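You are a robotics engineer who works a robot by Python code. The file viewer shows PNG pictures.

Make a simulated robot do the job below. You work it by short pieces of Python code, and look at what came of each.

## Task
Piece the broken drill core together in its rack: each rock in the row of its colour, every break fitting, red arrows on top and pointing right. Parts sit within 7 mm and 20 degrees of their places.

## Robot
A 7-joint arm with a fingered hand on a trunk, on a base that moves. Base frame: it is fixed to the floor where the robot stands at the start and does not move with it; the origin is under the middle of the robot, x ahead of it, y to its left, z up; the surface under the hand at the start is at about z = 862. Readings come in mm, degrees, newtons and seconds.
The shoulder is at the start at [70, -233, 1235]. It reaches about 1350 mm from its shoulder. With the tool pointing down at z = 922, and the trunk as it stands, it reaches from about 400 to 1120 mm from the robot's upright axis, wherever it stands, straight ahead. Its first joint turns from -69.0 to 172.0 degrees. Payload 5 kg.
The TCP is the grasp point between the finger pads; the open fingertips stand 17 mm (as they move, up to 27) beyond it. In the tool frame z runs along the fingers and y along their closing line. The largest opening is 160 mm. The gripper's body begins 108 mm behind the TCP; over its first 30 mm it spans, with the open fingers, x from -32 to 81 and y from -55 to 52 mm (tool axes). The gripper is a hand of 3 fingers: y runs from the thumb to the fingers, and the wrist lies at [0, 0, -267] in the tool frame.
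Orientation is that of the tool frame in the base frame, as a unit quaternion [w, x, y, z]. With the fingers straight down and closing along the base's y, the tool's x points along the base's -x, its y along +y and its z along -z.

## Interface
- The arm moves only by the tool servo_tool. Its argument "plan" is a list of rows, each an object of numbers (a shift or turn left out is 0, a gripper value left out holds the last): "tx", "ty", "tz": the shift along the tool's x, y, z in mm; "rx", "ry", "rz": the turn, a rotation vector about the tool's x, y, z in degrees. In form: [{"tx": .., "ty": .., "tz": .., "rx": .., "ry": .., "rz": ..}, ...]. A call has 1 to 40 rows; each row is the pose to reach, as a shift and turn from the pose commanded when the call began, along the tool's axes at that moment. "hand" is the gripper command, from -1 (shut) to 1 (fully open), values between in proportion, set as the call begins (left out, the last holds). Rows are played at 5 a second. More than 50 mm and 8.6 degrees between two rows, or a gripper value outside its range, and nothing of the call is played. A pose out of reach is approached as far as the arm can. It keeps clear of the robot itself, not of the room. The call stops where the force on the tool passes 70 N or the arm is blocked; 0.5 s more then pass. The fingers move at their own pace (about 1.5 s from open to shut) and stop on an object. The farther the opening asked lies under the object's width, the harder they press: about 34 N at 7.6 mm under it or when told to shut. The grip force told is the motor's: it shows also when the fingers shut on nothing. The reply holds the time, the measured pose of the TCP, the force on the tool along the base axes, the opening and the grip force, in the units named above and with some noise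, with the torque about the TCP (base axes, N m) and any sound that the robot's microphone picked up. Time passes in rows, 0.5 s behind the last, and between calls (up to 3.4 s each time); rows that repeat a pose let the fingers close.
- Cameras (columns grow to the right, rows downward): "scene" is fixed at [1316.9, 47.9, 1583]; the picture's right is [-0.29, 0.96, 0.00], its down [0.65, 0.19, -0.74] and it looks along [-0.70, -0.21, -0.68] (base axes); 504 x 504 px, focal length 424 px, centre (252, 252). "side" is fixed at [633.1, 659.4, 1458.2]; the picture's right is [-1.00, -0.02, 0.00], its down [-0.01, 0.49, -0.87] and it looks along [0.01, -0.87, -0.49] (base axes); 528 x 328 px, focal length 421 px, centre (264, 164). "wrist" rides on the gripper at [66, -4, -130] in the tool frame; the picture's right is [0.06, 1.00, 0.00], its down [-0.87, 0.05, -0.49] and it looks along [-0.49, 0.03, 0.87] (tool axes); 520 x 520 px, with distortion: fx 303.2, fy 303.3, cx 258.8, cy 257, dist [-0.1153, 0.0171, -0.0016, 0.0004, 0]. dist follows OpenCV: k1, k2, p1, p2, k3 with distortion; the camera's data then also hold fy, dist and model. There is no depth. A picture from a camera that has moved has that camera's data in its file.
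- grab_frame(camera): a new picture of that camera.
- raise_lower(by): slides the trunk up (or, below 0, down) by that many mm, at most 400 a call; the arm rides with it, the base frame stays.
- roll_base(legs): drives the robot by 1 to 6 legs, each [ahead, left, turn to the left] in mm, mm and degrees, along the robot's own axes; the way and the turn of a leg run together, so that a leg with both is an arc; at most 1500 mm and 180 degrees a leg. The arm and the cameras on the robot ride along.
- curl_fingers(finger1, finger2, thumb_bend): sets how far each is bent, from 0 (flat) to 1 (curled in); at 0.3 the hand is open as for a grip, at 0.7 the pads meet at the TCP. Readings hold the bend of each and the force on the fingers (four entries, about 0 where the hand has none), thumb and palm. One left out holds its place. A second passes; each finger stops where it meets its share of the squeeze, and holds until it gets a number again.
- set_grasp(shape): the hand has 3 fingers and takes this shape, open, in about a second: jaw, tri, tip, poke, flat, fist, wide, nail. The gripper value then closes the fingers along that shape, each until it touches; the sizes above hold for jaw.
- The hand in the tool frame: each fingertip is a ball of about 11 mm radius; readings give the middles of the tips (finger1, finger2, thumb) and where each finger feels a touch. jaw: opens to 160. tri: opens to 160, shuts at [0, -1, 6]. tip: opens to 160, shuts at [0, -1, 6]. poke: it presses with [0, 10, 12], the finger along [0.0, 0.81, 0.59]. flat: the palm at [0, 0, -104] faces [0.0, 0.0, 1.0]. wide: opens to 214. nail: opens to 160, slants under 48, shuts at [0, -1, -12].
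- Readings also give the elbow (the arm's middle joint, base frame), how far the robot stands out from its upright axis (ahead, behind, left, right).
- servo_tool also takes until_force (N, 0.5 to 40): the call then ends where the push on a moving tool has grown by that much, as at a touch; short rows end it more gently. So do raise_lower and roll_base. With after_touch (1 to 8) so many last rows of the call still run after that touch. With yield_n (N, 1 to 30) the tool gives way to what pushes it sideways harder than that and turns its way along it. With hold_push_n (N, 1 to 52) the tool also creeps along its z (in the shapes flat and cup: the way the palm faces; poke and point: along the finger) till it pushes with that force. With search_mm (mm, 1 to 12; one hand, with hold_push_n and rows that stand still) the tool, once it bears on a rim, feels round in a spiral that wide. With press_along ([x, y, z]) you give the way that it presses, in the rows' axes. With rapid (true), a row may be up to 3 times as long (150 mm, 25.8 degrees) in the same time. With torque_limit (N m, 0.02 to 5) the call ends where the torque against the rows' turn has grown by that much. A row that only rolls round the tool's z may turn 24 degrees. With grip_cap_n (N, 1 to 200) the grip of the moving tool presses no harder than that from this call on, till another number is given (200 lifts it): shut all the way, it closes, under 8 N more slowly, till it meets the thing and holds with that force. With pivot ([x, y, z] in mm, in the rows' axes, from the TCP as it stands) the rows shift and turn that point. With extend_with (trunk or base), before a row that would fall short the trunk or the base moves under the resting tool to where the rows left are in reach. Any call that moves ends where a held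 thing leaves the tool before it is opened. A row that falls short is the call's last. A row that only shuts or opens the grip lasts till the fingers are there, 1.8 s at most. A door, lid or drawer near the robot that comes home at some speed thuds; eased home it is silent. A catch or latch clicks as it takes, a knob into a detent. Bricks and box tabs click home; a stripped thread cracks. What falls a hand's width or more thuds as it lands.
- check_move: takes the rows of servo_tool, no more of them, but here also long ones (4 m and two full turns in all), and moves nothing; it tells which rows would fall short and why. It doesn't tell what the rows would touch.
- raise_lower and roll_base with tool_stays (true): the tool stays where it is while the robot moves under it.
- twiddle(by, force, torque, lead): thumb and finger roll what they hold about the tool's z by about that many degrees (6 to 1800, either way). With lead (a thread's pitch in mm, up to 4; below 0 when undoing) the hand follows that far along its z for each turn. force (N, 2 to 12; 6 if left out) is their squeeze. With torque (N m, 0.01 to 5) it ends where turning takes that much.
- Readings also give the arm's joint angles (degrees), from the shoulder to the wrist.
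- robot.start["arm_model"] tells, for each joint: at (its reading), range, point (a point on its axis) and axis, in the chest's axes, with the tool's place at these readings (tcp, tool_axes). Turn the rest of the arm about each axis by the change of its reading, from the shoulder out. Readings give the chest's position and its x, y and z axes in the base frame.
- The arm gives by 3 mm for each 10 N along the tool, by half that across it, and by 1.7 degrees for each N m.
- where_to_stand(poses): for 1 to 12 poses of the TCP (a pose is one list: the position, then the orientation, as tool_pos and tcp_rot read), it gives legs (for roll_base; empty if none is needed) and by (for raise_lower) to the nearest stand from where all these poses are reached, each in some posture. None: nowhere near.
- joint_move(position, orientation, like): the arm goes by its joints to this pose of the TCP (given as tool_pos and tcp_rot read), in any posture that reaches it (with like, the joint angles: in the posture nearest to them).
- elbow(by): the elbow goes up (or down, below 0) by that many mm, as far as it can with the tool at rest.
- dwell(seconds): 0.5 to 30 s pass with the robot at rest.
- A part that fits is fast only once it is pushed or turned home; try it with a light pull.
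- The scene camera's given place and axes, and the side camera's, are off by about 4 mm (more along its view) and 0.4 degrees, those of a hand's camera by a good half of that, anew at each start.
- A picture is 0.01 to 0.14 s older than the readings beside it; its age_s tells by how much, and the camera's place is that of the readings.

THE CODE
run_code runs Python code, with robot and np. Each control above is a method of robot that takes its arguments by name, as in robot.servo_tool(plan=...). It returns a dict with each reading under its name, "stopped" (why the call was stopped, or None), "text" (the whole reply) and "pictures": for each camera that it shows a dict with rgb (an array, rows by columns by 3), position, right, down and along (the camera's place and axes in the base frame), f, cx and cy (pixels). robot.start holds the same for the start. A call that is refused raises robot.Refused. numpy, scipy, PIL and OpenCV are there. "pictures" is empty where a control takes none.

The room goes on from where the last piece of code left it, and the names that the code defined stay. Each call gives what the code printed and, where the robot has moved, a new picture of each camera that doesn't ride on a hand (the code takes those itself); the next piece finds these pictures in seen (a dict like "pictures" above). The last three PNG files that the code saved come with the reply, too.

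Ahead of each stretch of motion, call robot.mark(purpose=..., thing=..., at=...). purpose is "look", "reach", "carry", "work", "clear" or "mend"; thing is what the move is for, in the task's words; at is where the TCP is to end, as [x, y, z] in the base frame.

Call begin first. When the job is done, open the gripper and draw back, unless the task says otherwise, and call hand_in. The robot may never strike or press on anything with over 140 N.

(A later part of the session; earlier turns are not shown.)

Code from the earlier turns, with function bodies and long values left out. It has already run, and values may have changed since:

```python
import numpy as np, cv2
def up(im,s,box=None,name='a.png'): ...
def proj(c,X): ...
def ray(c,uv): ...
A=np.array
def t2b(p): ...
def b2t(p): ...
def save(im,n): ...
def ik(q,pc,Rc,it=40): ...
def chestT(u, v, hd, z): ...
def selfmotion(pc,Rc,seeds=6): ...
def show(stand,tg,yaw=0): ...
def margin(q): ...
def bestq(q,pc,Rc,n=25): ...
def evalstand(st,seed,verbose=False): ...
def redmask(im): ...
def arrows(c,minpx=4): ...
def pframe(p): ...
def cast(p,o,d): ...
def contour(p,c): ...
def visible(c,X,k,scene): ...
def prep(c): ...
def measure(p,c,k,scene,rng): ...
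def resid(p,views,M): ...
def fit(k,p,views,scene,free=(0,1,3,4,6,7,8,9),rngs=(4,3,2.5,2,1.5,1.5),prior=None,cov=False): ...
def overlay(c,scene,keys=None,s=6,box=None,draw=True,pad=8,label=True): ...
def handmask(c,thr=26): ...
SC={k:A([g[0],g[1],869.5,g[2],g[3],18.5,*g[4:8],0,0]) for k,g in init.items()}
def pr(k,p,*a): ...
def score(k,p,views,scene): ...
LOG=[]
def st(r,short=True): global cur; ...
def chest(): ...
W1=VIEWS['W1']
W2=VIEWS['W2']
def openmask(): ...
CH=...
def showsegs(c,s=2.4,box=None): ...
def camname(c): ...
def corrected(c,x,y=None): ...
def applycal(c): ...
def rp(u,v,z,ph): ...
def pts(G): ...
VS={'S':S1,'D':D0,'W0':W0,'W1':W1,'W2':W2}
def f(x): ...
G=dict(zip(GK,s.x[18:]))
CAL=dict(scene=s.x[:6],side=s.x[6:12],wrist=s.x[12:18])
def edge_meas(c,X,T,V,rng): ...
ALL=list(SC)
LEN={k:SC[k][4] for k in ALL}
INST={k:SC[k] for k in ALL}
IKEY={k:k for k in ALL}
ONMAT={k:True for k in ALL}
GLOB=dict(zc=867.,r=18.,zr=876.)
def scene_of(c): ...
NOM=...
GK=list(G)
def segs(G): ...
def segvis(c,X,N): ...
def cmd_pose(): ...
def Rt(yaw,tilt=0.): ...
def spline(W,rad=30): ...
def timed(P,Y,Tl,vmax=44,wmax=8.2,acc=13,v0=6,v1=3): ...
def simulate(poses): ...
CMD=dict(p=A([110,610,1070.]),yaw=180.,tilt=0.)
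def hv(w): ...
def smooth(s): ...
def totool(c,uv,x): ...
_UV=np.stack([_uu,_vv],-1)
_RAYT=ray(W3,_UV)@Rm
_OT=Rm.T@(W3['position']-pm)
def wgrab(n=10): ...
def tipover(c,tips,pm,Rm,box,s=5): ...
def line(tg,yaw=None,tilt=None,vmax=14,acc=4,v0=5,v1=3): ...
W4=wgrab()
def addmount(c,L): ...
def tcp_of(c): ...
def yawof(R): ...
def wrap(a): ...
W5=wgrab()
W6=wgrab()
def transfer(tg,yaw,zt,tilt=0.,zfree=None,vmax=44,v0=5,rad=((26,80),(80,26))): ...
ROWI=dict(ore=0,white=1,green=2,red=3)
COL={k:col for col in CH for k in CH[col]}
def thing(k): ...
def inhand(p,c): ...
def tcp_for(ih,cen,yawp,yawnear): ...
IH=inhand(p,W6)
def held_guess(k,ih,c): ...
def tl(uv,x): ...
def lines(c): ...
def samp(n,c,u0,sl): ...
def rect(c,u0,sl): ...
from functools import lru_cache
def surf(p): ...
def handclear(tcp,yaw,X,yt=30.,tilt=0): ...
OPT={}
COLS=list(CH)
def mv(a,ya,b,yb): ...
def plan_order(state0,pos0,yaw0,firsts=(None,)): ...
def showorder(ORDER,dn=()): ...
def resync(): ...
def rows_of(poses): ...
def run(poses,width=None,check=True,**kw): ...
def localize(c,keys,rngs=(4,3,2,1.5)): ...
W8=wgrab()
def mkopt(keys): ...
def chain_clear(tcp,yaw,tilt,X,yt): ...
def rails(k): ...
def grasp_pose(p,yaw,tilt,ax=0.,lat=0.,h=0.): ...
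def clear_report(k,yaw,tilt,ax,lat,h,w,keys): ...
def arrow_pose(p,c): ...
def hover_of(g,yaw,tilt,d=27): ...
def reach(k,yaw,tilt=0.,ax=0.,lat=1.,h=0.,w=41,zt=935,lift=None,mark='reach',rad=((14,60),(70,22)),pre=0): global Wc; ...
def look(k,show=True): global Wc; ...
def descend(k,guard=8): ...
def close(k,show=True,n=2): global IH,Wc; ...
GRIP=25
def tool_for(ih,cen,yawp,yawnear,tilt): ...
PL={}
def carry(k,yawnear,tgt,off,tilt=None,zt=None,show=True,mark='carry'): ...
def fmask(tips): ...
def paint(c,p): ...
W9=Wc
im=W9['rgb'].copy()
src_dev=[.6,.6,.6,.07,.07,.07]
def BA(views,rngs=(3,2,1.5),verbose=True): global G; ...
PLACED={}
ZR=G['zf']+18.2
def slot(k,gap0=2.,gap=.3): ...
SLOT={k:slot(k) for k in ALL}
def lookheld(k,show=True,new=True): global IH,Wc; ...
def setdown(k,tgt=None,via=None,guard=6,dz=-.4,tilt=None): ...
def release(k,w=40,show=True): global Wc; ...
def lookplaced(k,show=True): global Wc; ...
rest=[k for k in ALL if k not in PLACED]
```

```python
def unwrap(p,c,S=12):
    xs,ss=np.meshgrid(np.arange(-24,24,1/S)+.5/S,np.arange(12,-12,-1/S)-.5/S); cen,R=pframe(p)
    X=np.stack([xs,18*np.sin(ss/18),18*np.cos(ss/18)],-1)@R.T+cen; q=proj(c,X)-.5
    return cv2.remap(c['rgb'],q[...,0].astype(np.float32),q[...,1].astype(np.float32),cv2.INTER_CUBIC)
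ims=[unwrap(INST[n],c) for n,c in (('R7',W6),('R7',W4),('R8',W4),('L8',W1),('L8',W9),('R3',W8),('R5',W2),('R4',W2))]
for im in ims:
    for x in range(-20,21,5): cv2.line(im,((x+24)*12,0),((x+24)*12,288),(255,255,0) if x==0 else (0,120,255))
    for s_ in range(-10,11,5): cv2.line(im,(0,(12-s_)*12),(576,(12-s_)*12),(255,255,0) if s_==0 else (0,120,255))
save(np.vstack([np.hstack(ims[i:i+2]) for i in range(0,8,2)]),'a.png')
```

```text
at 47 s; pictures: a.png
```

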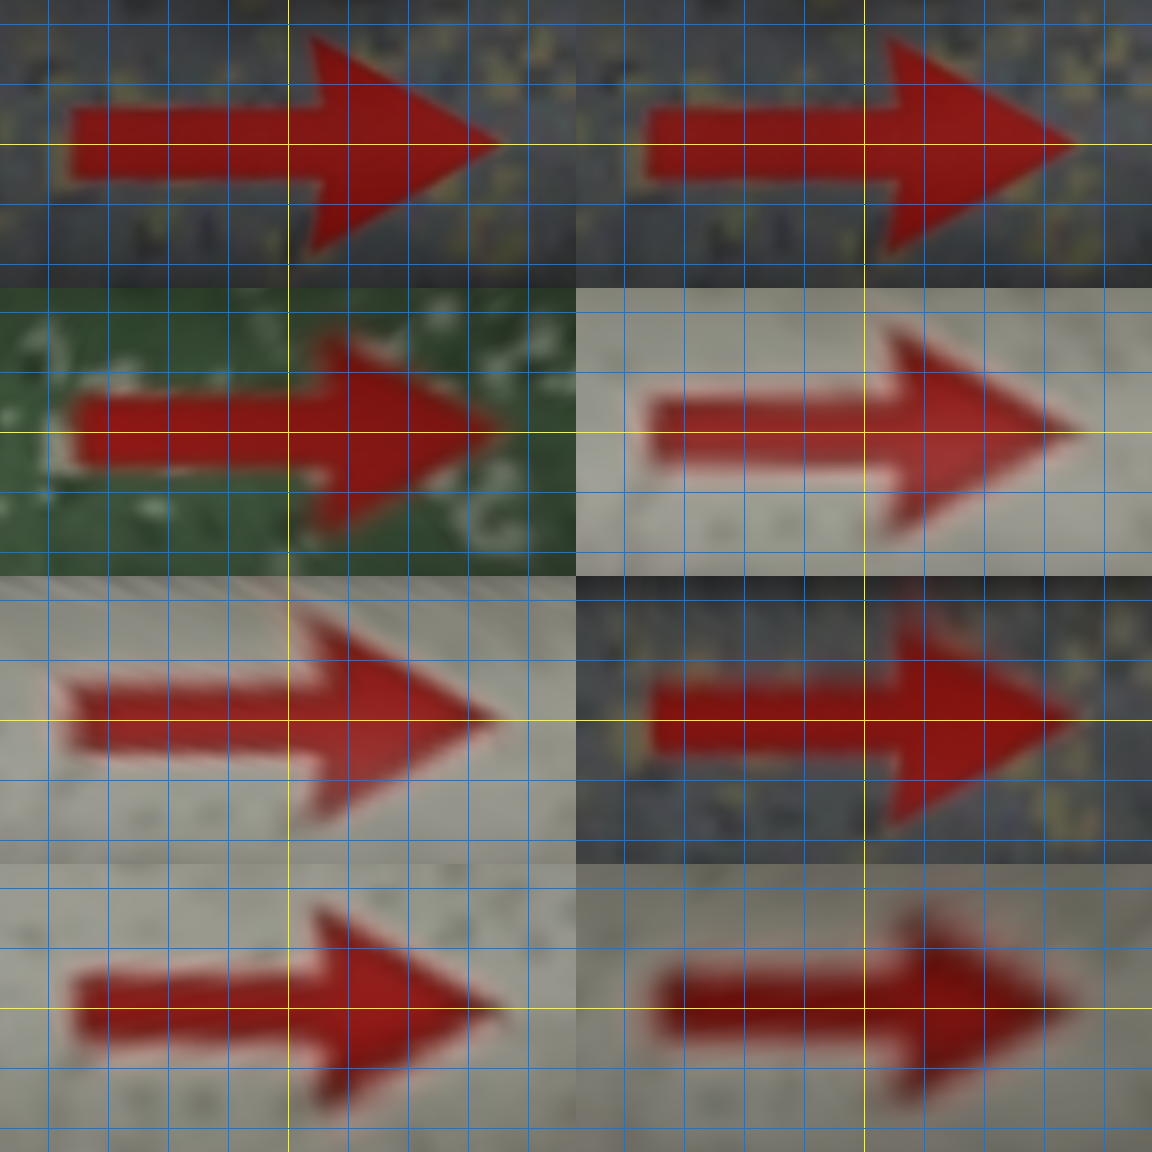

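```python
_ap=[];_at=[]
def _seg(a,b,n,lo=.15,hi=.85):
    a=A(a,float);b=A(b,float)
    for t in np.linspace(lo,hi,n): _ap.append(a+(b-a)*t); _at.append((b-a)/np.linalg.norm(b-a))
for sg in (1,-1):
    _seg((18,0),(2,9*sg),9,.22,.85); _seg((-18,3*sg),(3,3*sg),9,.1,.85); _seg((2,9*sg),(3,3*sg),3,.4,.65)
_seg((-18,-3),(-18,3),7,.35,.65); _ap=A(_ap); _at=A(_at); _ph=_ap[:,1]/18
ARP=np.stack([_ap[:,0],18*np.sin(_ph),18*np.cos(_ph)],1); ART=np.stack([_at[:,0],_at[:,1]*np.cos(_ph),-_at[:,1]*np.sin(_ph)],1)
_contour0=contour
def contour(p,c):
    X,T,V,K=_contour0(p,c); cen,R=pframe(p); o=(c['position']-cen)@R; d=o-ARP; D=np.linalg.norm(d,axis=1)
    v=((d[:,1]*ARP[:,1]+d[:,2]*ARP[:,2])/18/D>.35)&(D/c['f']<1.7)
    return np.vstack([X,ARP@R.T+cen]),np.vstack([T,ART@R.T]),np.r_[V,v],np.r_[K,np.full(len(v),50)]
def lookplaced(k,show=True,new=True):
    global Wc
    if new: Wc=wgrab(); addmount(Wc,cur)
    p=SC[k].copy(); p[2]=ZR; p[11]=0; fm=Wc['mask']
    Wc['mask']=fm|paint(Wc,p); dev=localize(Wc,[j for j in ALL if j!=k]); Wc['mask']=fm
    p,e=fit(k,p,[Wc],SC,free=(0,1,3,10),rngs=(5,4,3,2,1.5,1.5)); ar=arrow_pose(p,Wc)
    SC[k]=p; PLACED[k]=Wc; pr(k,p,e,score(k,p,[Wc],SC)); print('  off target',(p[:3]-PL[k]['tgt']).round(1),'off slot',(p[:2]-SLOT[k][:2]).round(1),'dev',dev.round(1),ar)
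    p2,e=fit(k,p,[Wc],SC,free=(0,1,2,3,10,11),rngs=(2,1.5,1.5)); pr(' 6d',p2,p2[11],e)
    if show: save(showsegs(Wc,1.8),'a.png')
lookplaced('R7',new=False); save(overlay(Wc,SC,['R7'],s=5,label=False),'b.png')
```

```text
R7   u -262.6 v 550.0 z 880.3 yaw  -0.1 L  75.1 r 18.0 tail( 0.00  0.00) head(-0.84  0.00) roll  0.3 0.45 0.58
  off target [0.6 0.2 0. ] off slot [0.6 0.2] dev [-1.   0.5  0.4  0.  -0.   0. ] {'roll': -0.3, 'x0': -17.0, 'x1': 16.6, 'fwd': True, 'n': 1044}
 6d  u -263.2 v 550.4 z 878.9 yaw   0.1 L  75.1 r 18.0 tail( 0.00  0.00) head(-0.84  0.00) roll  0.6 -0.2 0.2
at 47 s; pictures: a.png, b.png
```

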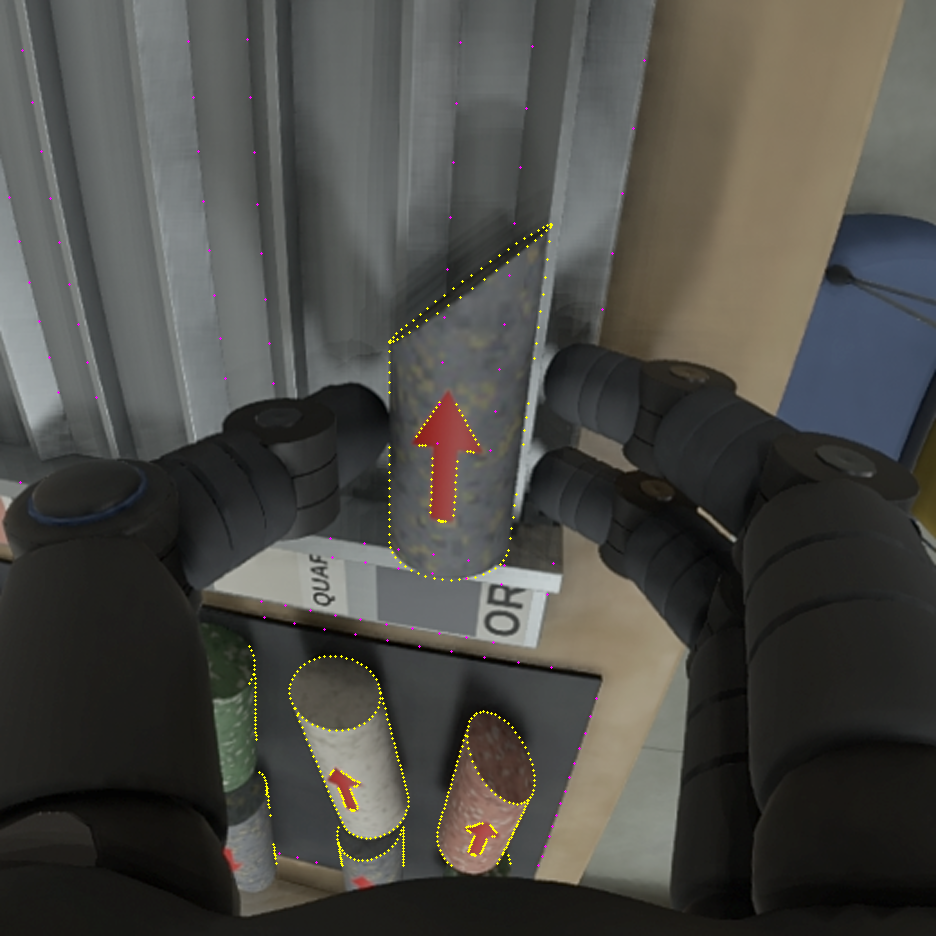

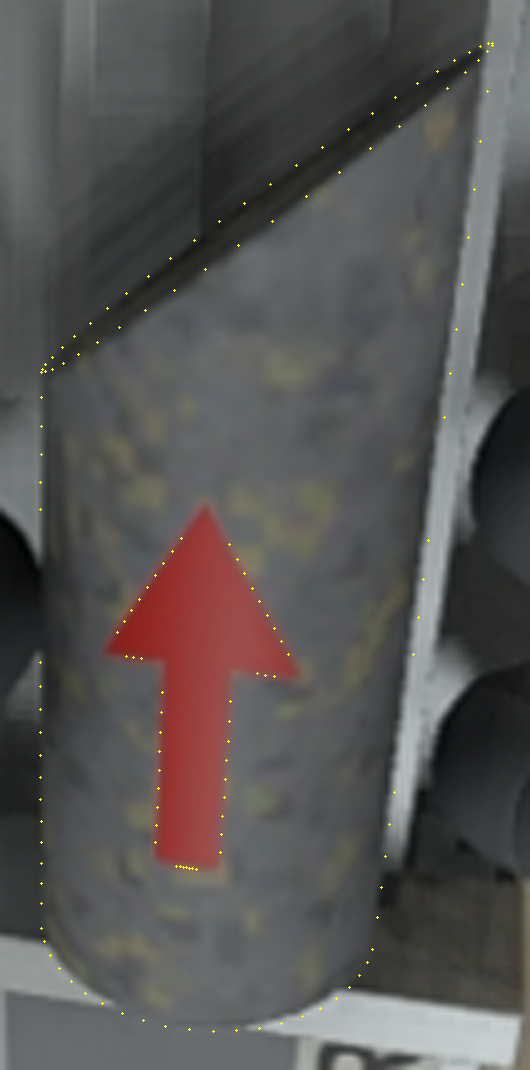

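```python
ZR=879.4; SLOT={k:slot(k) for k in ALL}
p,e=fit('R7',SC['R7'],[Wc],SC,free=(0,1,2,3,10),rngs=(2,1.5,1.5)); SC['R7']=p
def look(k,show=True):
    global Wc
    Wc=wgrab(); addmount(Wc,cur); dev=localize(Wc,[j for j in ALL if j!=k])
    p,e=fit(k,SC[k],[Wc],SC,free=(0,1,3,10),rngs=(6,4,3,2,1.5)); s_=score(k,p,[Wc],SC); ar=arrow_pose(p,Wc); pr(k,p,e,s_); print('  moved',(p-SC[k])[[0,1,3,10]].round(1),'dev',dev.round(1),ar)
    ok=s_>.45 and np.linalg.norm(p[:2]-SC[k][:2])<3.5 and ar is not None and abs(wrap(ar['roll']-SC[k][10]))<8 and ar['fwd']
    bad=[(j,round(score(j,SC[j],[Wc],SC),2)) for j in ALL if j!=k and np.linalg.norm(SC[j][:2]-p[:2])<110 and measure(SC[j],Wc,j,SC,1.5) is not None]
    print('  neighbours',[(j,float(s)) for j,s in bad])
    if ok: SC[k]=p
    if show: save(showsegs(Wc,1.6),'a.png')
    return ok and all(s>.2 for j,s in bad)
def close(k,show=True,n=1):
    global Wc,IH
    r=run([(CMD['p'],CMD['yaw'],CMD['tilt'])]*n,width=20,grip_cap_n=GRIP)
    Wc=wgrab(); addmount(Wc,cur); localize(Wc,[j for j in ALL if j!=k])
    p,e=fit(k,SC[k],[Wc],SC,free=(0,1,2,3,10,11),rngs=(6,4,3,2,1.5)); pr(k,p,e,score(k,p,[Wc],SC)); SC[k]=p; IH=inhand(p,Wc); print('  in hand',IH[0].round(1))
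    if show: save(showsegs(Wc,1.6),'b.png')
    return 28<r['width']<36 and r['grasp_force']>15 and min(r['finger forces'][:2])>3
def lookheld(k,show=True,new=True):
    global Wc,IH
    if new: Wc=wgrab(); addmount(Wc,cur)
    Wc['mask']=fm=fmask(cur['fingertips']); SC[k]=held_guess(k,IH,Wc)
    p,e=fit(k,SC[k],[Wc],SC,free=(0,1,2,3,10,11),rngs=(6,4,3,2,1.5,1.5)); ih=inhand(p,Wc); SC[k]=p; s_=score(k,p,[Wc],SC)
    Wc['mask']=fm|paint(Wc,p); dev=localize(Wc,[j for j in ALL if j!=k]); Wc['mask']=fm
    print('  dev',dev.round(1),'in hand',ih[0].round(1),'was',IH[0].round(1),'score %.2f'%s_); ok=s_>.4 and np.linalg.norm(ih[0]-IH[0])<3
    IH=ih; SC[k]=held_guess(k,IH,Wc); pr(k,SC[k],SC[k][11]); print('  target',PL[k]['tgt'].round(1))
    bad=[(j,float(round(score(j,SC[j],[Wc],SC),2))) for j in PLACED if j!=k and np.linalg.norm(SC[j][:2]-p[:2])<130 and measure(SC[j],Wc,j,SC,1.5) is not None]; print('  neighbours',bad)
    if show: save(showsegs(Wc,1.6),'a.png')
    return ok and all(s>.2 for j,s in bad)
def lookplaced(k,show=True,new=True):
    global Wc
    if new: Wc=wgrab(); addmount(Wc,cur)
    p=SC[k].copy(); p[:3]=PL[k]['tgt']; p[3]=G['phi']; p[11]=0; SC[k]=p; fm=Wc['mask']
    Wc['mask']=fm|paint(Wc,p); dev=localize(Wc,[j for j in ALL if j!=k]); Wc['mask']=fm
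    p,e=fit(k,p,[Wc],SC,free=(0,1,2,3,10,11),rngs=(6,4,3,2,1.5,1.5))
    SC[k]=p; PLACED[k]=Wc; pr(k,p,p[11],e,score(k,p,[Wc],SC)); print('  off target',(p[:3]-PL[k]['tgt']).round(1),'off slot',(p[:2]-SLOT[k][:2]).round(1),'dev',dev.round(1))
    if show: save(showsegs(Wc,1.6),'b.png')
def pick(k,yaw,guard=8,**kw):
    if not reach(k,yaw,**kw): print('NOT AS EXPECTED'); return False
    r=descend(k,guard)
    if r['stopped'] or abs(r['ft_force'][2])>5: print('DESCENT RESISTED'); return False
    return close(k)
print(pick('L10',-5.6,tilt=4,ax=2,lat=1.3,w=39.5,zt=938))
```

```text
10 {'q': [76, 25, -108, 119, -76, -27, 12], 'margin': 7, 'elbow_u': 143, 'j7': (-17, 13)}
t49.8 stop: None tcp [-460.5  522.3  903.5] yaw -5.6 tilt 4.0 F [-0.6  0.  -0.2] w 39.7 g 0.0 q [81, 23, -115, 120, -70, -26, 13] el [-82, 600, 1417]
   tips [[14.1, 29.6, 5.6], [-14.7, 30.1, 7.4], [-0.3, -32.3, 4.6]] [0.0, 0.1, 0.0, 0.1, 0.0, 0.2] []
L10  u -461.6 v 526.1 z 871.7 yaw  -5.6 L  80.5 r 18.0 tail( 0.00  0.00) head( 0.84  0.00) roll  0.1 0.17 0.9
  moved [ 0.1 -0.  -0.   0.1] dev [ 0.6 -1.1 -0.8 -0.2 -0.1  0. ] {'roll': -0.5, 'x0': -17.5, 'x1': 16.7, 'fwd': True, 'n': 824}
  neighbours [('L7', 0.67), ('L8', 0.84), ('L9', 0.69)]
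corr [ 0.4  0.  -0.6] 0.0
t52.0 stop: None tcp [-460.   524.1  877.1] yaw -5.6 tilt 4.2 F [-0.1 -0.5  1.1] w 38.3 g 0.1 q [78, 23, -116, 117, -68, -27, 10] el [-79, 592, 1398]
   tips [[14.1, 29.6, 5.6], [-14.7, 30.1, 7.4], [0.1, -30.4, 5.0]] [0.1, 0.1, 0.1, 0.0, 1.7, 0.1] ['touch: [-, -, [-2.4, -44.4, 5.2]]']
t52.9 stop: None tcp [-459.5  524.4  875.9] yaw -5.6 tilt 4.0 F [ 0.  -0.8  0.5] w 31.4 g 25.5 q [78, 23, -116, 117, -68, -27, 10] el [-81, 597, 1397]
   tips [[15.2, 26.5, 6.8], [-14.6, 24.9, 6.1], [-0.1, -27.0, 4.5]] [7.6, 8.0, 0.0, 0.0, 16.2, 0.0] ['mean force: [-0.08, -0.23, 0.8]', 'touch: [[14.4, 17.7, 6.3], [-14.8, 16.4, 7.6], [0.5, -17.8, 4.4]]']
L10  u -461.6 v 525.5 z 871.7 yaw  -5.7 L  80.5 r 18.0 tail( 0.00  0.00) head( 0.84  0.00) roll  1.5 0.18 0.91
  in hand [-2.8 -0.2  4.7]
True
at 53 s; pictures: scene, side, a.png, b.png
```

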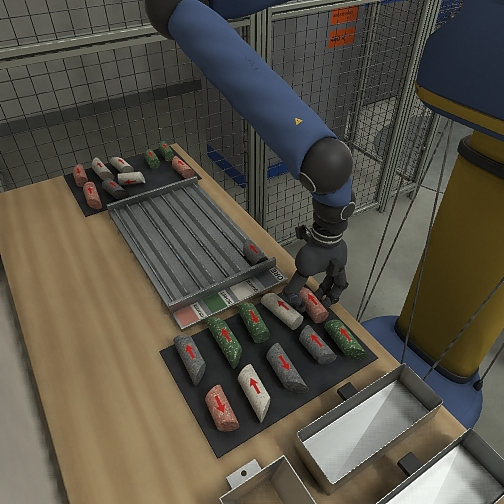

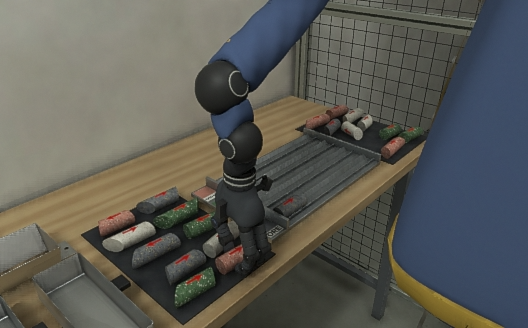

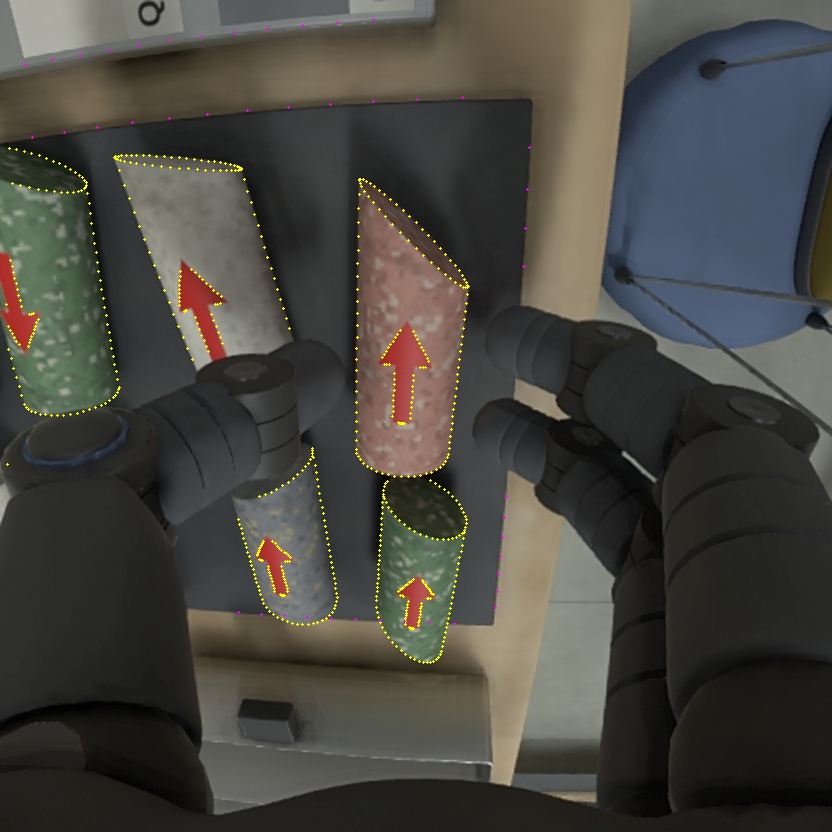

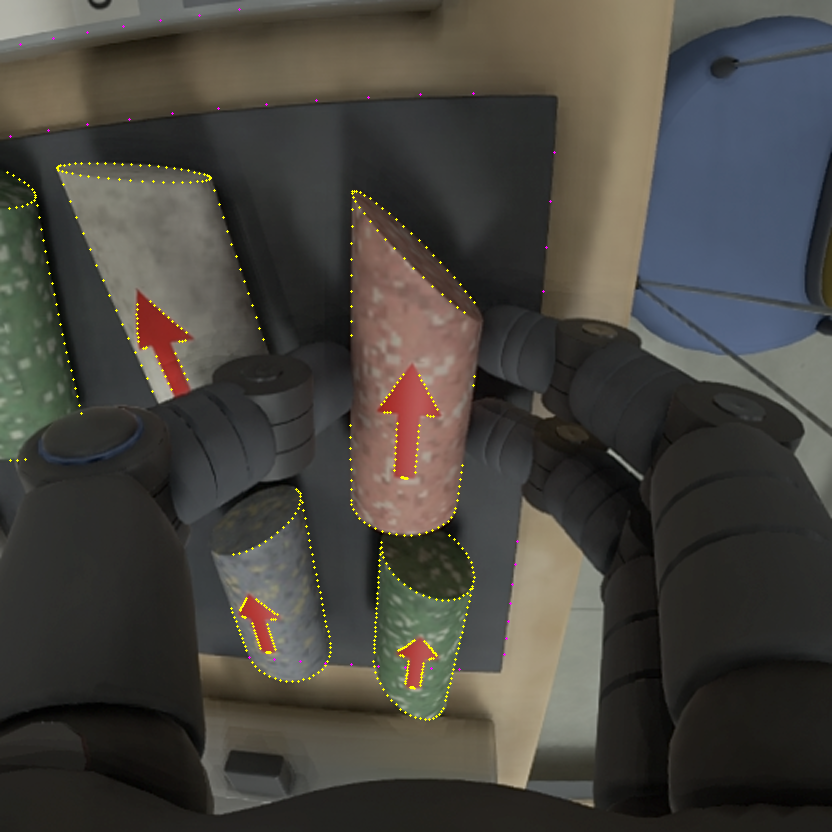

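```python
def target(k,d,gap=.35):
    """place for k: against its placed neighbour (d=+1 row grows rightwards), else against the wall"""
    col=COL[k]; i=CH[col].index(k); j=i-d; s=slot(k)
    if 0<=j<5 and CH[col][j] in PLACED:
        nb=CH[col][j]; s[0]=SC[nb][0]+d*((NOM[nb]+NOM[k])/2+gap)
    elif d<0: s[0]=b2t(rp(G['uR']-2.5-NOM[k]/2,G['vc']+(ROWI[col]-1.5)*70,ZR,G['phi']))[0]
    s[1]=b2t(rp(s[0],G['vc']+(ROWI[col]-1.5)*70,ZR,G['phi']))[1]; return s
def place(k,yawnear,d,w=40,tilt=None):
    if not carry(k,yawnear,target(k,d),[5*d,0,14],tilt=tilt): print('NOT AS EXPECTED'); return False
    r=setdown(k)
    if r['stopped'] or r['ft_force'][2]>5 or np.hypot(*r['ft_force'][:2])>4: print('SETDOWN RESISTED'); lookheld(k); return False
    release(k,w); return True
print(place('L10',0,1,w=41))
```

```text
13 {'q': [85, 40, -115, 96, -60, -10, -32], 'margin': 13, 'elbow_u': 71, 'j7': (-32, 12)}
t56.0 stop: None tcp [-252.2  760.2  897.1] yaw 0.0 tilt 3.8 F [-0.2  0.7 -2.5] w 30.8 g 25.0 q [84, 40, -115, 96, -60, -11, -32] el [69, 537, 1462]
   tips [[15.2, 26.5, 6.8], [-15.6, 26.0, 5.7], [-0.5, -26.3, 3.0]] [11.3, 11.4, 0.0, 0.0, 22.5, 0.1] ['touch: [[14.4, 17.5, 5.4], [-15.4, 17.5, 6.9], [-0.2, -17.7, 3.6]]']
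  dev [-0.1 -0.   1.  -0.1 -0.   0. ] in hand [-3.   0.3  4.8] was [-2.8 -0.2  4.7] score 0.74
L10  u -255.2 v 761.0 z 893.6 yaw  -0.2 L  80.5 r 18.0 tail( 0.00  0.00) head( 0.84  0.00) roll  1.8 -0.45
  target [-259.7  759.9  879.4]
  neighbours []
delta [ -4.5  -1.2 -14.6] -0.1
t57.3 stop: None tcp [-255.6  757.9  883.9] yaw 0.0 tilt 3.7 F [ 1.2 -1.6  0.5] w 31.2 g 25.3 q [84, 39, -115, 95, -59, -11, -32] el [54, 537, 1453]
   tips [[15.2, 26.5, 6.8], [-14.5, 25.3, 6.0], [-0.5, -26.3, 3.0]] [11.9, 12.8, 0.1, 0.1, 22.4, 0.1] ['touch: [[15.0, 17.9, 6.9], [-15.2, 17.6, 7.2], [-0.1, -18.4, 3.8]]']
t58.6 stop: None tcp [-257.9  759.   881.8] yaw 0.0 tilt 3.8 F [ 0.1 -1.   0. ] w 40.0 g 0.0 q [84, 39, -115, 95, -59, -11, -32] el [58, 539, 1455]
   tips [[15.6, 30.5, 6.3], [-15.0, 29.8, 6.1], [0.2, -30.9, 4.8]] [0.1, 0.0, 0.0, 0.0, 0.0, 0.0] ['mean force: [-1.34, 0.49, 1.3]']
L10  u -259.6 v 759.8 z 879.2 yaw  -0.2 L  80.5 r 18.0 tail( 0.00  0.00) head( 0.84  0.00) roll  0.1 -0.06 0.22 0.73
  off target [ 0.1 -0.1 -0.2] off slot [ 0.1 -0.1] dev [-0.7 -0.9 -0.2 -0.  -0.   0.1]
True
at 59 s; pictures: scene, side, a.png, b.png
```

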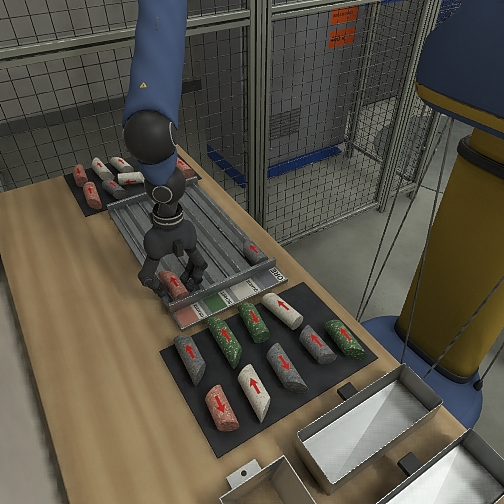

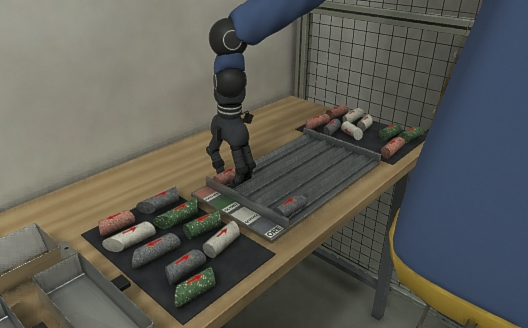

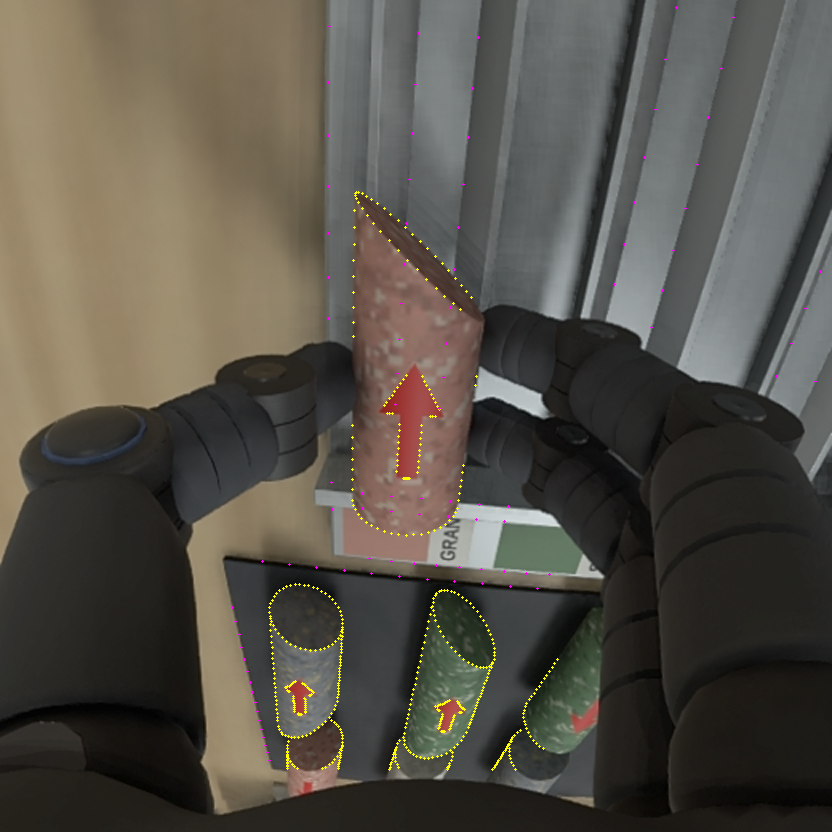

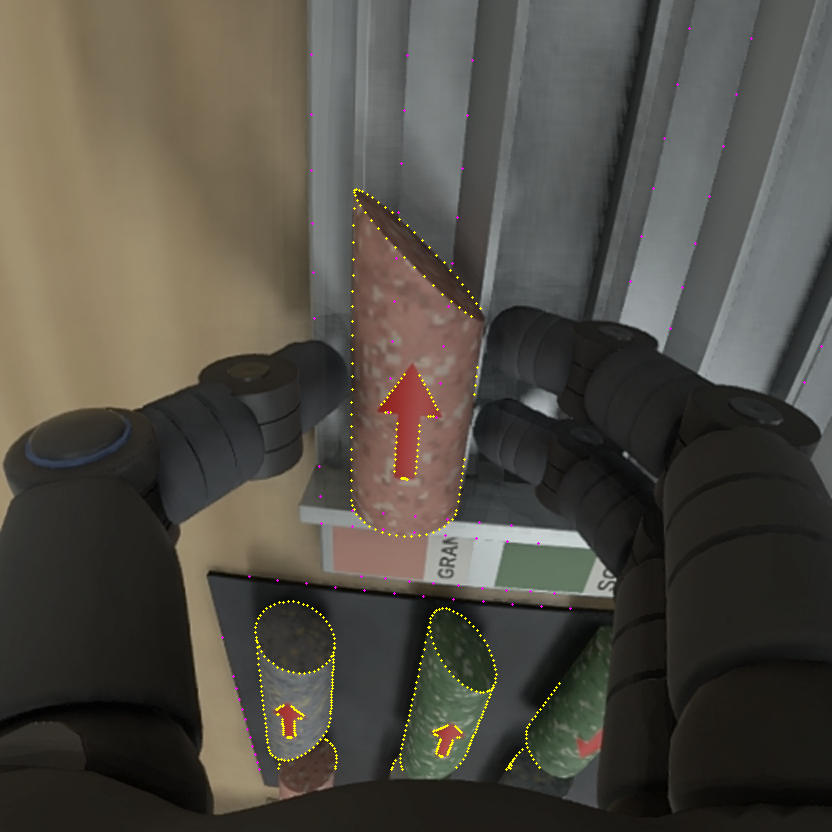

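```python
def plan_order(state0,pos0,yaw0,firsts=(None,)):
    def done(state): return {k for col,n in zip(COLS,state) for k in (CH[col][:n] if n>=0 else CH[col][n:])}
    @lru_cache(None)
    def f(state,last,yaw,first=None):
        dn=done(state)
        if len(dn)==20: return 0,()
        pos=pos0 if last is None else SLOT[last]; best=(1e9,())
        for ci,(col,n) in enumerate(zip(COLS,state)):
            if abs(n)==5: continue
            for m in ((1,-1) if n==0 else (n+np.sign(n),)):
                k=CH[col][m-1] if m>0 else CH[col][m]; s2=state[:ci]+(int(m),)+state[ci+1:]
                if first and k!=first: continue
                for y,pl,cl in OPT[k]:
                    c=mv(pos,yaw,SC[k],y)+mv(SC[k],y,SLOT[k],pl); tight=0
                    for j,(a,b) in cl.items():
                        if j not in dn: c+=400*max(0,2-a)+100*max(0,1-b); tight=max(tight,-b)
                    if SC[k][0]>300 and abs(y)<90: c+=100
                    side=ROWI[col]+(1 if pl else -1)
                    if any(ROWI[COL[j]]==side and abs(SLOT[j][0]-SLOT[k][0])<62 for j in dn): c+=100+600*tight
                    r=f(s2,k,pl)
                    if c+r[0]<best[0]: best=(c+r[0],((k,y,pl,1 if m>0 else -1),)+r[1])
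        return best
    return [f(state0,None,yaw0,x) for x in firsts]
mkopt([k for k in ALL if k not in PLACED])
(c_,ORDER),=plan_order((1,0,0,1),CMD['p'],0.); print(c_); showorder(ORDER,PLACED)
if ORDER[0][0]=='L8': print(pick('L8',8.6,tilt=-1,lat=0.3,w=42,zt=938,guard=0))
```

```text
18543.657122335393
  L2 ore piece 2 -3.7 0 1 {} 
  L8 quartz piece 1 8.6 0 1 {} rack nb
  L6 schist piece 5 -8.9 -180 -1 {} 
  R1 granite piece 2 -186.8 -180 1 {'R3': (60.1, 3.9)} 
  L9 schist piece 4 -6.8 0 -1 {'L7': (58.9, -2.6)} 
  L4 schist piece 3 -3.0 0 -1 {} 
  R10 schist piece 2 -5.3 0 -1 {'R8': (59.1, -4.3)} rack nb
  L7 ore piece 3 -0.3 0 1 {} 
  R6 quartz piece 2 8.2 0 1 {'R4': (64.2, 1.5)} rack nb
  L5 ore piece 4 -5.8 -180 1 {} 
  R4 quartz piece 3 4.0 0 1 {} rack nb
  L3 quartz piece 4 -5.4 0 1 {} rack nb
  R8 schist piece 1 -5.6 0 -1 {} rack nb
  L1 granite piece 3 -5.8 -180 1 {} 
  R5 quartz piece 5 -111.6 -180 1 {} rack nb
  R9 granite piece 4 -176.1 -180 1 {} 
  R2 granite piece 5 -185.6 0 1 {} rack nb
  R3 ore piece 5 11.4 0 1 {}
at 59 s; pictures: none, as the robot has not moved
```

```python
def cycle(k,yaw,pl,d,pw=41,ptilt=None,**kw):
    print('=====',k,thing(k))
    return pick(k,yaw,**kw) and place(k,pl,d,w=pw,tilt=ptilt)
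print(cycle('L2',-3.7,0,1,lat=0.3,w=42,zt=938,guard=0))
```

```text
===== L2 ore piece 2
10 {'q': [83, 21, -111, 81, -66, -3, -23], 'margin': 17, 'elbow_u': 68, 'j7': (-32, -22)}
t60.9 stop: None tcp [-440.4  810.3  904.4] yaw -3.4 tilt 0.1 F [-0.2 -0.1  0.1] w 42.4 g 0.1 q [83, 21, -111, 81, -66, -3, -23] el [-103, 608, 1443]
   tips [[15.6, 30.5, 6.3], [-15.1, 31.3, 5.9], [-0.1, -32.9, 4.8]] [0.0, 0.1, 0.0, 0.1, 0.0, 0.1] []
L2   u -439.5 v 809.3 z 871.7 yaw  -3.9 L  90.3 r 18.0 tail(-0.84  0.00) head( 0.36  0.00) roll  0.3 0.2 0.77
  moved [ 0.4  0.1 -0.2  0.3] dev [ 0.7 -0.4 -0.4 -0.1  0.  -0. ] {'roll': -0.5, 'x0': -17.5, 'x1': 16.4, 'fwd': True, 'n': 808}
  neighbours [('L4', 0.86)]
corr [-0.4 -1.8 -0.2] -0.4
t62.3 stop: None tcp [-440.2  807.6  877.1] yaw -3.9 tilt 0.1 F [ 0.2 -0.6 -0.1] w 42.4 g 0.0 q [81, 20, -111, 80, -64, -4, -24] el [-110, 609, 1425]
   tips [[15.6, 30.5, 6.3], [-15.1, 31.3, 5.9], [-0.1, -32.9, 4.8]] [0.1, 0.0, 0.0, 0.0, 0.1, 0.0] []
t64.0 stop: None tcp [-440.3  807.1  876.7] yaw -3.9 tilt 0.1 F [-0.7  0.6  0.2] w 30.8 g 25.0 q [81, 20, -111, 80, -64, -4, -23] el [-110, 609, 1425]
   tips [[14.2, 25.0, 5.9], [-15.7, 25.2, 6.0], [0.1, -27.2, 4.0]] [11.5, 11.3, 0.0, 0.0, 23.4, 0.0] ['mean force: [0.55, -0.38, 0.09]', 'touch: [[15.2, 16.7, 6.9], [-15.2, 17.2, 6.2], [0.5, -18.3, 4.3]]']
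L2   u -439.6 v 808.0 z 871.7 yaw  -3.8 L  90.3 r 18.0 tail(-0.84  0.00) head( 0.36  0.00) roll  1.5 0.17 0.77
  in hand [ 0.2 -0.3  5.1]
14 {'q': [82, 56, -118, 120, -61, -20, -28], 'margin': 16, 'elbow_u': 186, 'j7': (-28, -19)}
t68.0 stop: None tcp [-176.1  548.7  899.4] yaw -0.4 tilt 0.3 F [ 0.6  1.  -3.4] w 31.1 g 25.2 q [83, 55, -118, 120, -62, -20, -26] el [177, 435, 1463]
   tips [[14.2, 25.0, 5.9], [-15.7, 25.2, 6.0], [-0.4, -25.6, 4.2]] [11.4, 11.4, 0.0, 0.1, 22.8, 0.0] ['touch: [[14.7, 17.3, 6.4], [-15.4, 17.2, 6.1], [-0.1, -17.9, 3.8]]']
  dev [ 1.7 -0.5 -0.8  0.1  0.   0. ] in hand [ 0.1 -0.3  5.4] was [ 0.2 -0.3  5.1] score 0.77
L2   u -176.5 v 549.6 z 893.7 yaw  -0.5 L  90.3 r 18.0 tail(-0.84  0.00) head( 0.36  0.00) roll  1.3 0.33
  target [-180.4  549.5  879.4]
  neighbours [('R7', 0.78)]
delta [ -3.9  -0.1 -14.7] 0.2
t69.3 stop: None tcp [-179.7  549.   884.3] yaw -0.4 tilt 0.3 F [ 0.3 -0.1 -2.9] w 31.1 g 24.2 q [81, 54, -118, 118, -61, -21, -27] el [173, 438, 1454]
   tips [[14.2, 25.0, 5.9], [-15.7, 25.2, 6.0], [-0.4, -25.6, 4.2]] [11.3, 11.5, 0.0, 0.0, 22.8, 0.0] ['touch: [[15.1, 16.7, 5.8], [-15.7, 17.2, 6.0], [-0.2, -17.8, 4.0]]']
t70.6 stop: None tcp [-181.4  549.6  884.9] yaw -0.4 tilt 0.3 F [ 0.6  1.  -0.7] w 39.4 g 0.1 q [81, 54, -118, 118, -61, -21, -27] el [172, 437, 1454]
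   tips [[14.6, 31.0, 6.9], [-15.2, 31.2, 7.1], [-0.5, -32.8, 5.2]] [0.0, 0.0, 0.1, 0.0, 0.1, 0.0] ['mean force: [0.11, -0.1, -0.51]']
L2   u -179.5 v 550.4 z 879.0 yaw  -0.5 L  90.3 r 18.0 tail(-0.84  0.00) head( 0.36  0.00) roll  0.6 -0.11 0.23 0.74
  off target [ 0.9  0.9 -0.4] off slot [0.9 0.9] dev [ 0.5 -0.6  0.6  0.   0.  -0. ]
True
at 71 s; pictures: scene, side, a.png, b.png
```

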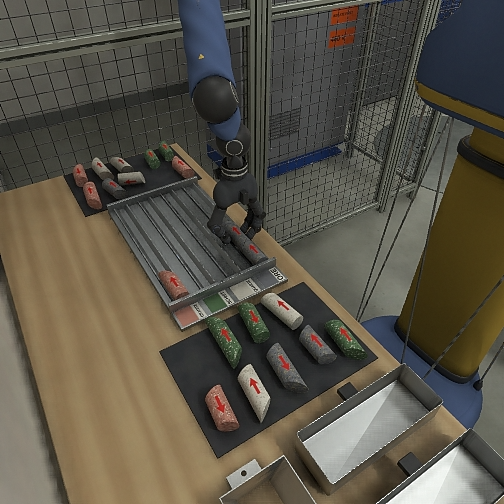

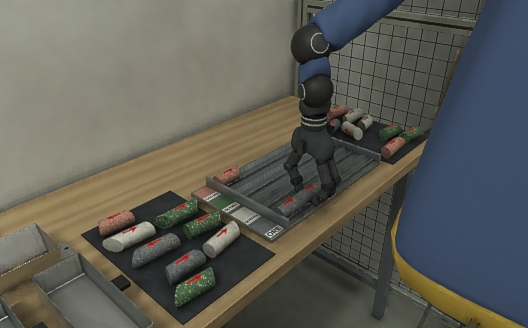

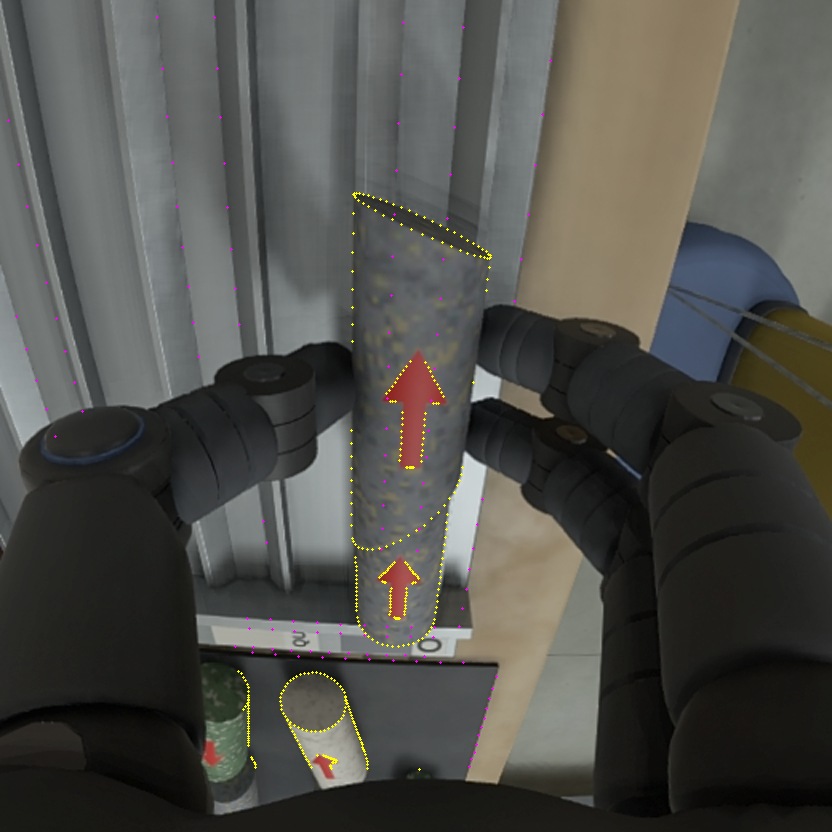

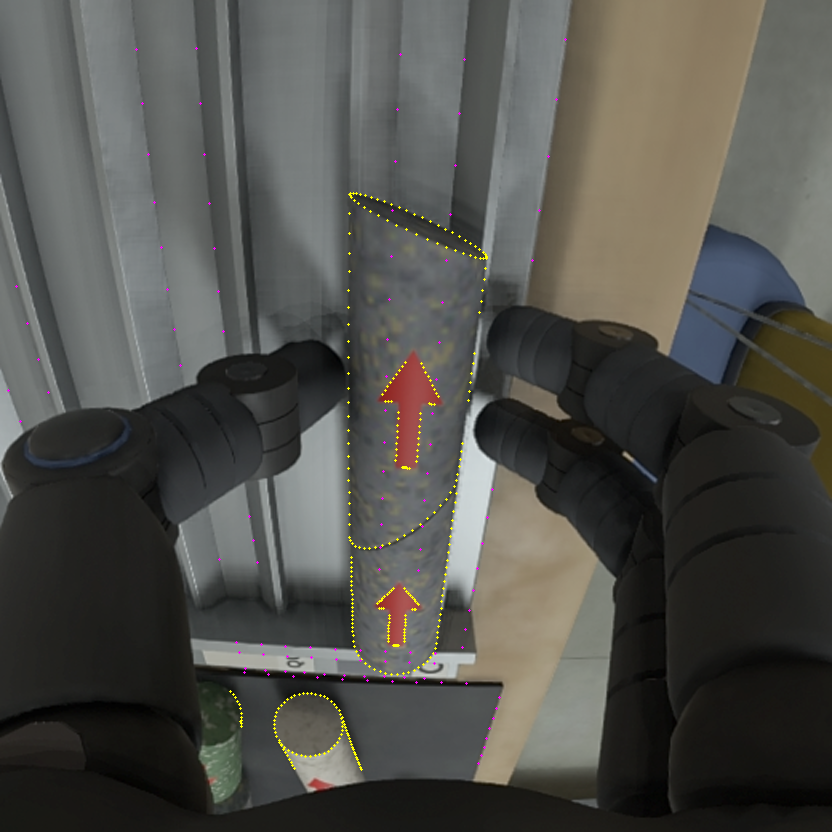

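```python
target.__defaults__=(-.2,); setdown.__defaults__=(None,None,6,-.8,None)
print(cycle('L8',8.6,0,1,pw=40,tilt=-1.5,lat=0,w=42,zt=938,guard=0))
```

```text
===== L8 quartz piece 1
11 {'q': [82, 26, -113, 110, -68, -15, -14], 'margin': 15, 'elbow_u': 185, 'j7': (-27, -13)}
t73.7 stop: None tcp [-441.2  591.   903.9] yaw 8.6 tilt 1.7 F [-0.3 -0.5 -0.8] w 41.8 g 0.1 q [81, 26, -112, 110, -68, -15, -14] el [-53, 590, 1429]
   tips [[15.2, 32.3, 7.0], [-15.2, 31.2, 7.1], [0.3, -33.1, 4.9]] [0.0, 0.0, 0.0, 0.0, 0.0, 0.0] []
L8   u -440.8 v 588.6 z 871.7 yaw   8.5 L  90.4 r 18.0 tail( 0.00  0.00) head( 0.36  0.00) roll -0.2 0.19 0.92
  moved [ 0.1 -0.2 -0.1 -0.2] dev [ 0.2  2.  -0.8 -0.4 -0.2 -0. ] {'roll': -0.5, 'x0': -17.1, 'x1': 16.1, 'fwd': True, 'n': 778}
  neighbours [('L6', 0.71), ('L7', 0.74)]
corr [ 0.1 -1.3  0. ] 0.1
t75.1 stop: None tcp [-441.   588.6  877.6] yaw 8.9 tilt 1.6 F [ 0.8  0.9 -0.6] w 41.8 g 0.1 q [80, 26, -114, 108, -66, -16, -16] el [-60, 590, 1417]
   tips [[15.2, 32.3, 7.0], [-15.2, 31.2, 7.1], [0.3, -33.1, 4.9]] [0.0, 0.0, 0.1, 0.0, 0.0, 0.0] []
t76.1 stop: None tcp [-441.3  586.   877.4] yaw 9.0 tilt 1.6 F [-0.6  1.1 -0.4] w 31.2 g 24.7 q [80, 26, -114, 108, -66, -16, -16] el [-57, 588, 1415]
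   tips [[14.8, 25.5, 6.2], [-15.3, 24.9, 6.1], [-0.9, -26.1, 4.0]] [11.3, 10.9, 0.0, 0.0, 22.2, 0.0] ['mean force: [0.78, 0.05, -0.05]', 'touch: [[15.2, 18.7, 5.8], [-14.5, 16.9, 5.8], [0.5, -17.8, 5.3]]']
L8   u -440.5 v 588.0 z 872.0 yaw   8.6 L  90.4 r 18.0 tail( 0.00  0.00) head( 0.36  0.00) roll  0.8 0.2 0.93
  in hand [ 0.3 -0.3  5.7]
10 {'q': [83, 45, -115, 111, -63, -14, -24], 'margin': 15, 'elbow_u': 110, 'j7': (-24, -13)}
t78.5 stop: None tcp [-251.3  620.3  899.1] yaw 0.0 tilt 1.7 F [ 0.1  0.1 -3. ] w 30.6 g 24.4 q [83, 45, -115, 111, -64, -14, -24] el [104, 502, 1458]
   tips [[14.8, 25.5, 6.2], [-15.3, 24.9, 6.1], [-0.7, -27.3, 4.5]] [11.3, 11.3, 0.0, 0.0, 22.6, 0.0] ['touch: [[15.0, 16.9, 6.0], [-15.2, 17.6, 6.8], [0.0, -18.0, 5.4]]']
  dev [ 0.3  0.7 -0.2  0.1 -0.1 -0. ] in hand [ 0.3 -0.5  6.1] was [ 0.3 -0.3  5.7] score 0.71
L8   u -250.4 v 620.4 z 892.8 yaw  -0.1 L  90.4 r 18.0 tail( 0.00  0.00) head( 0.36  0.00) roll  0.9 -0.02
  target [-255.4  619.8  879.4]
  neighbours [('L2', 0.65)]
delta [ -5.   -0.6 -14.2] -0.1
t79.8 stop: None tcp [-254.9  618.9  884.6] yaw 0.0 tilt 1.7 F [ 0.1 -0.1 -2.4] w 30.6 g 24.7 q [82, 44, -115, 110, -63, -15, -24] el [99, 507, 1444]
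   tips [[14.8, 25.5, 6.2], [-15.3, 24.9, 6.1], [-0.7, -27.3, 4.5]] [11.3, 11.3, 0.1, 0.1, 22.7, 0.0] ['touch: [[15.2, 17.3, 6.3], [-15.7, 16.6, 5.9], [-0.5, -18.4, 5.3]]']
t81.1 stop: None tcp [-255.1  618.4  884.6] yaw 0.1 tilt 1.7 F [0.1 1.1 1.8] w 38.5 g 0.1 q [82, 44, -115, 110, -64, -15, -24] el [99, 507, 1444]
   tips [[14.6, 29.0, 6.0], [-15.2, 29.0, 6.8], [-0.3, -30.4, 4.3]] [1.0, 0.8, 0.0, 0.0, 0.0, 0.1] ['mean force: [0.37, -0.79, 0.57]', 'touch: [[14.8, 55.0, -2.8], [-14.9, 54.4, -3.2], -]']
L8   u -255.5 v 619.7 z 879.0 yaw  -0.1 L  90.4 r 18.0 tail( 0.00  0.00) head( 0.36  0.00) roll  0.0 0.07 0.18 0.73
  off target [-0.2 -0.2 -0.4] off slot [-0.2 -0.1] dev [ 0.1  0.1  0.8  0.2 -0.1  0. ]
True
at 81 s; pictures: scene, side, a.png, b.png
```

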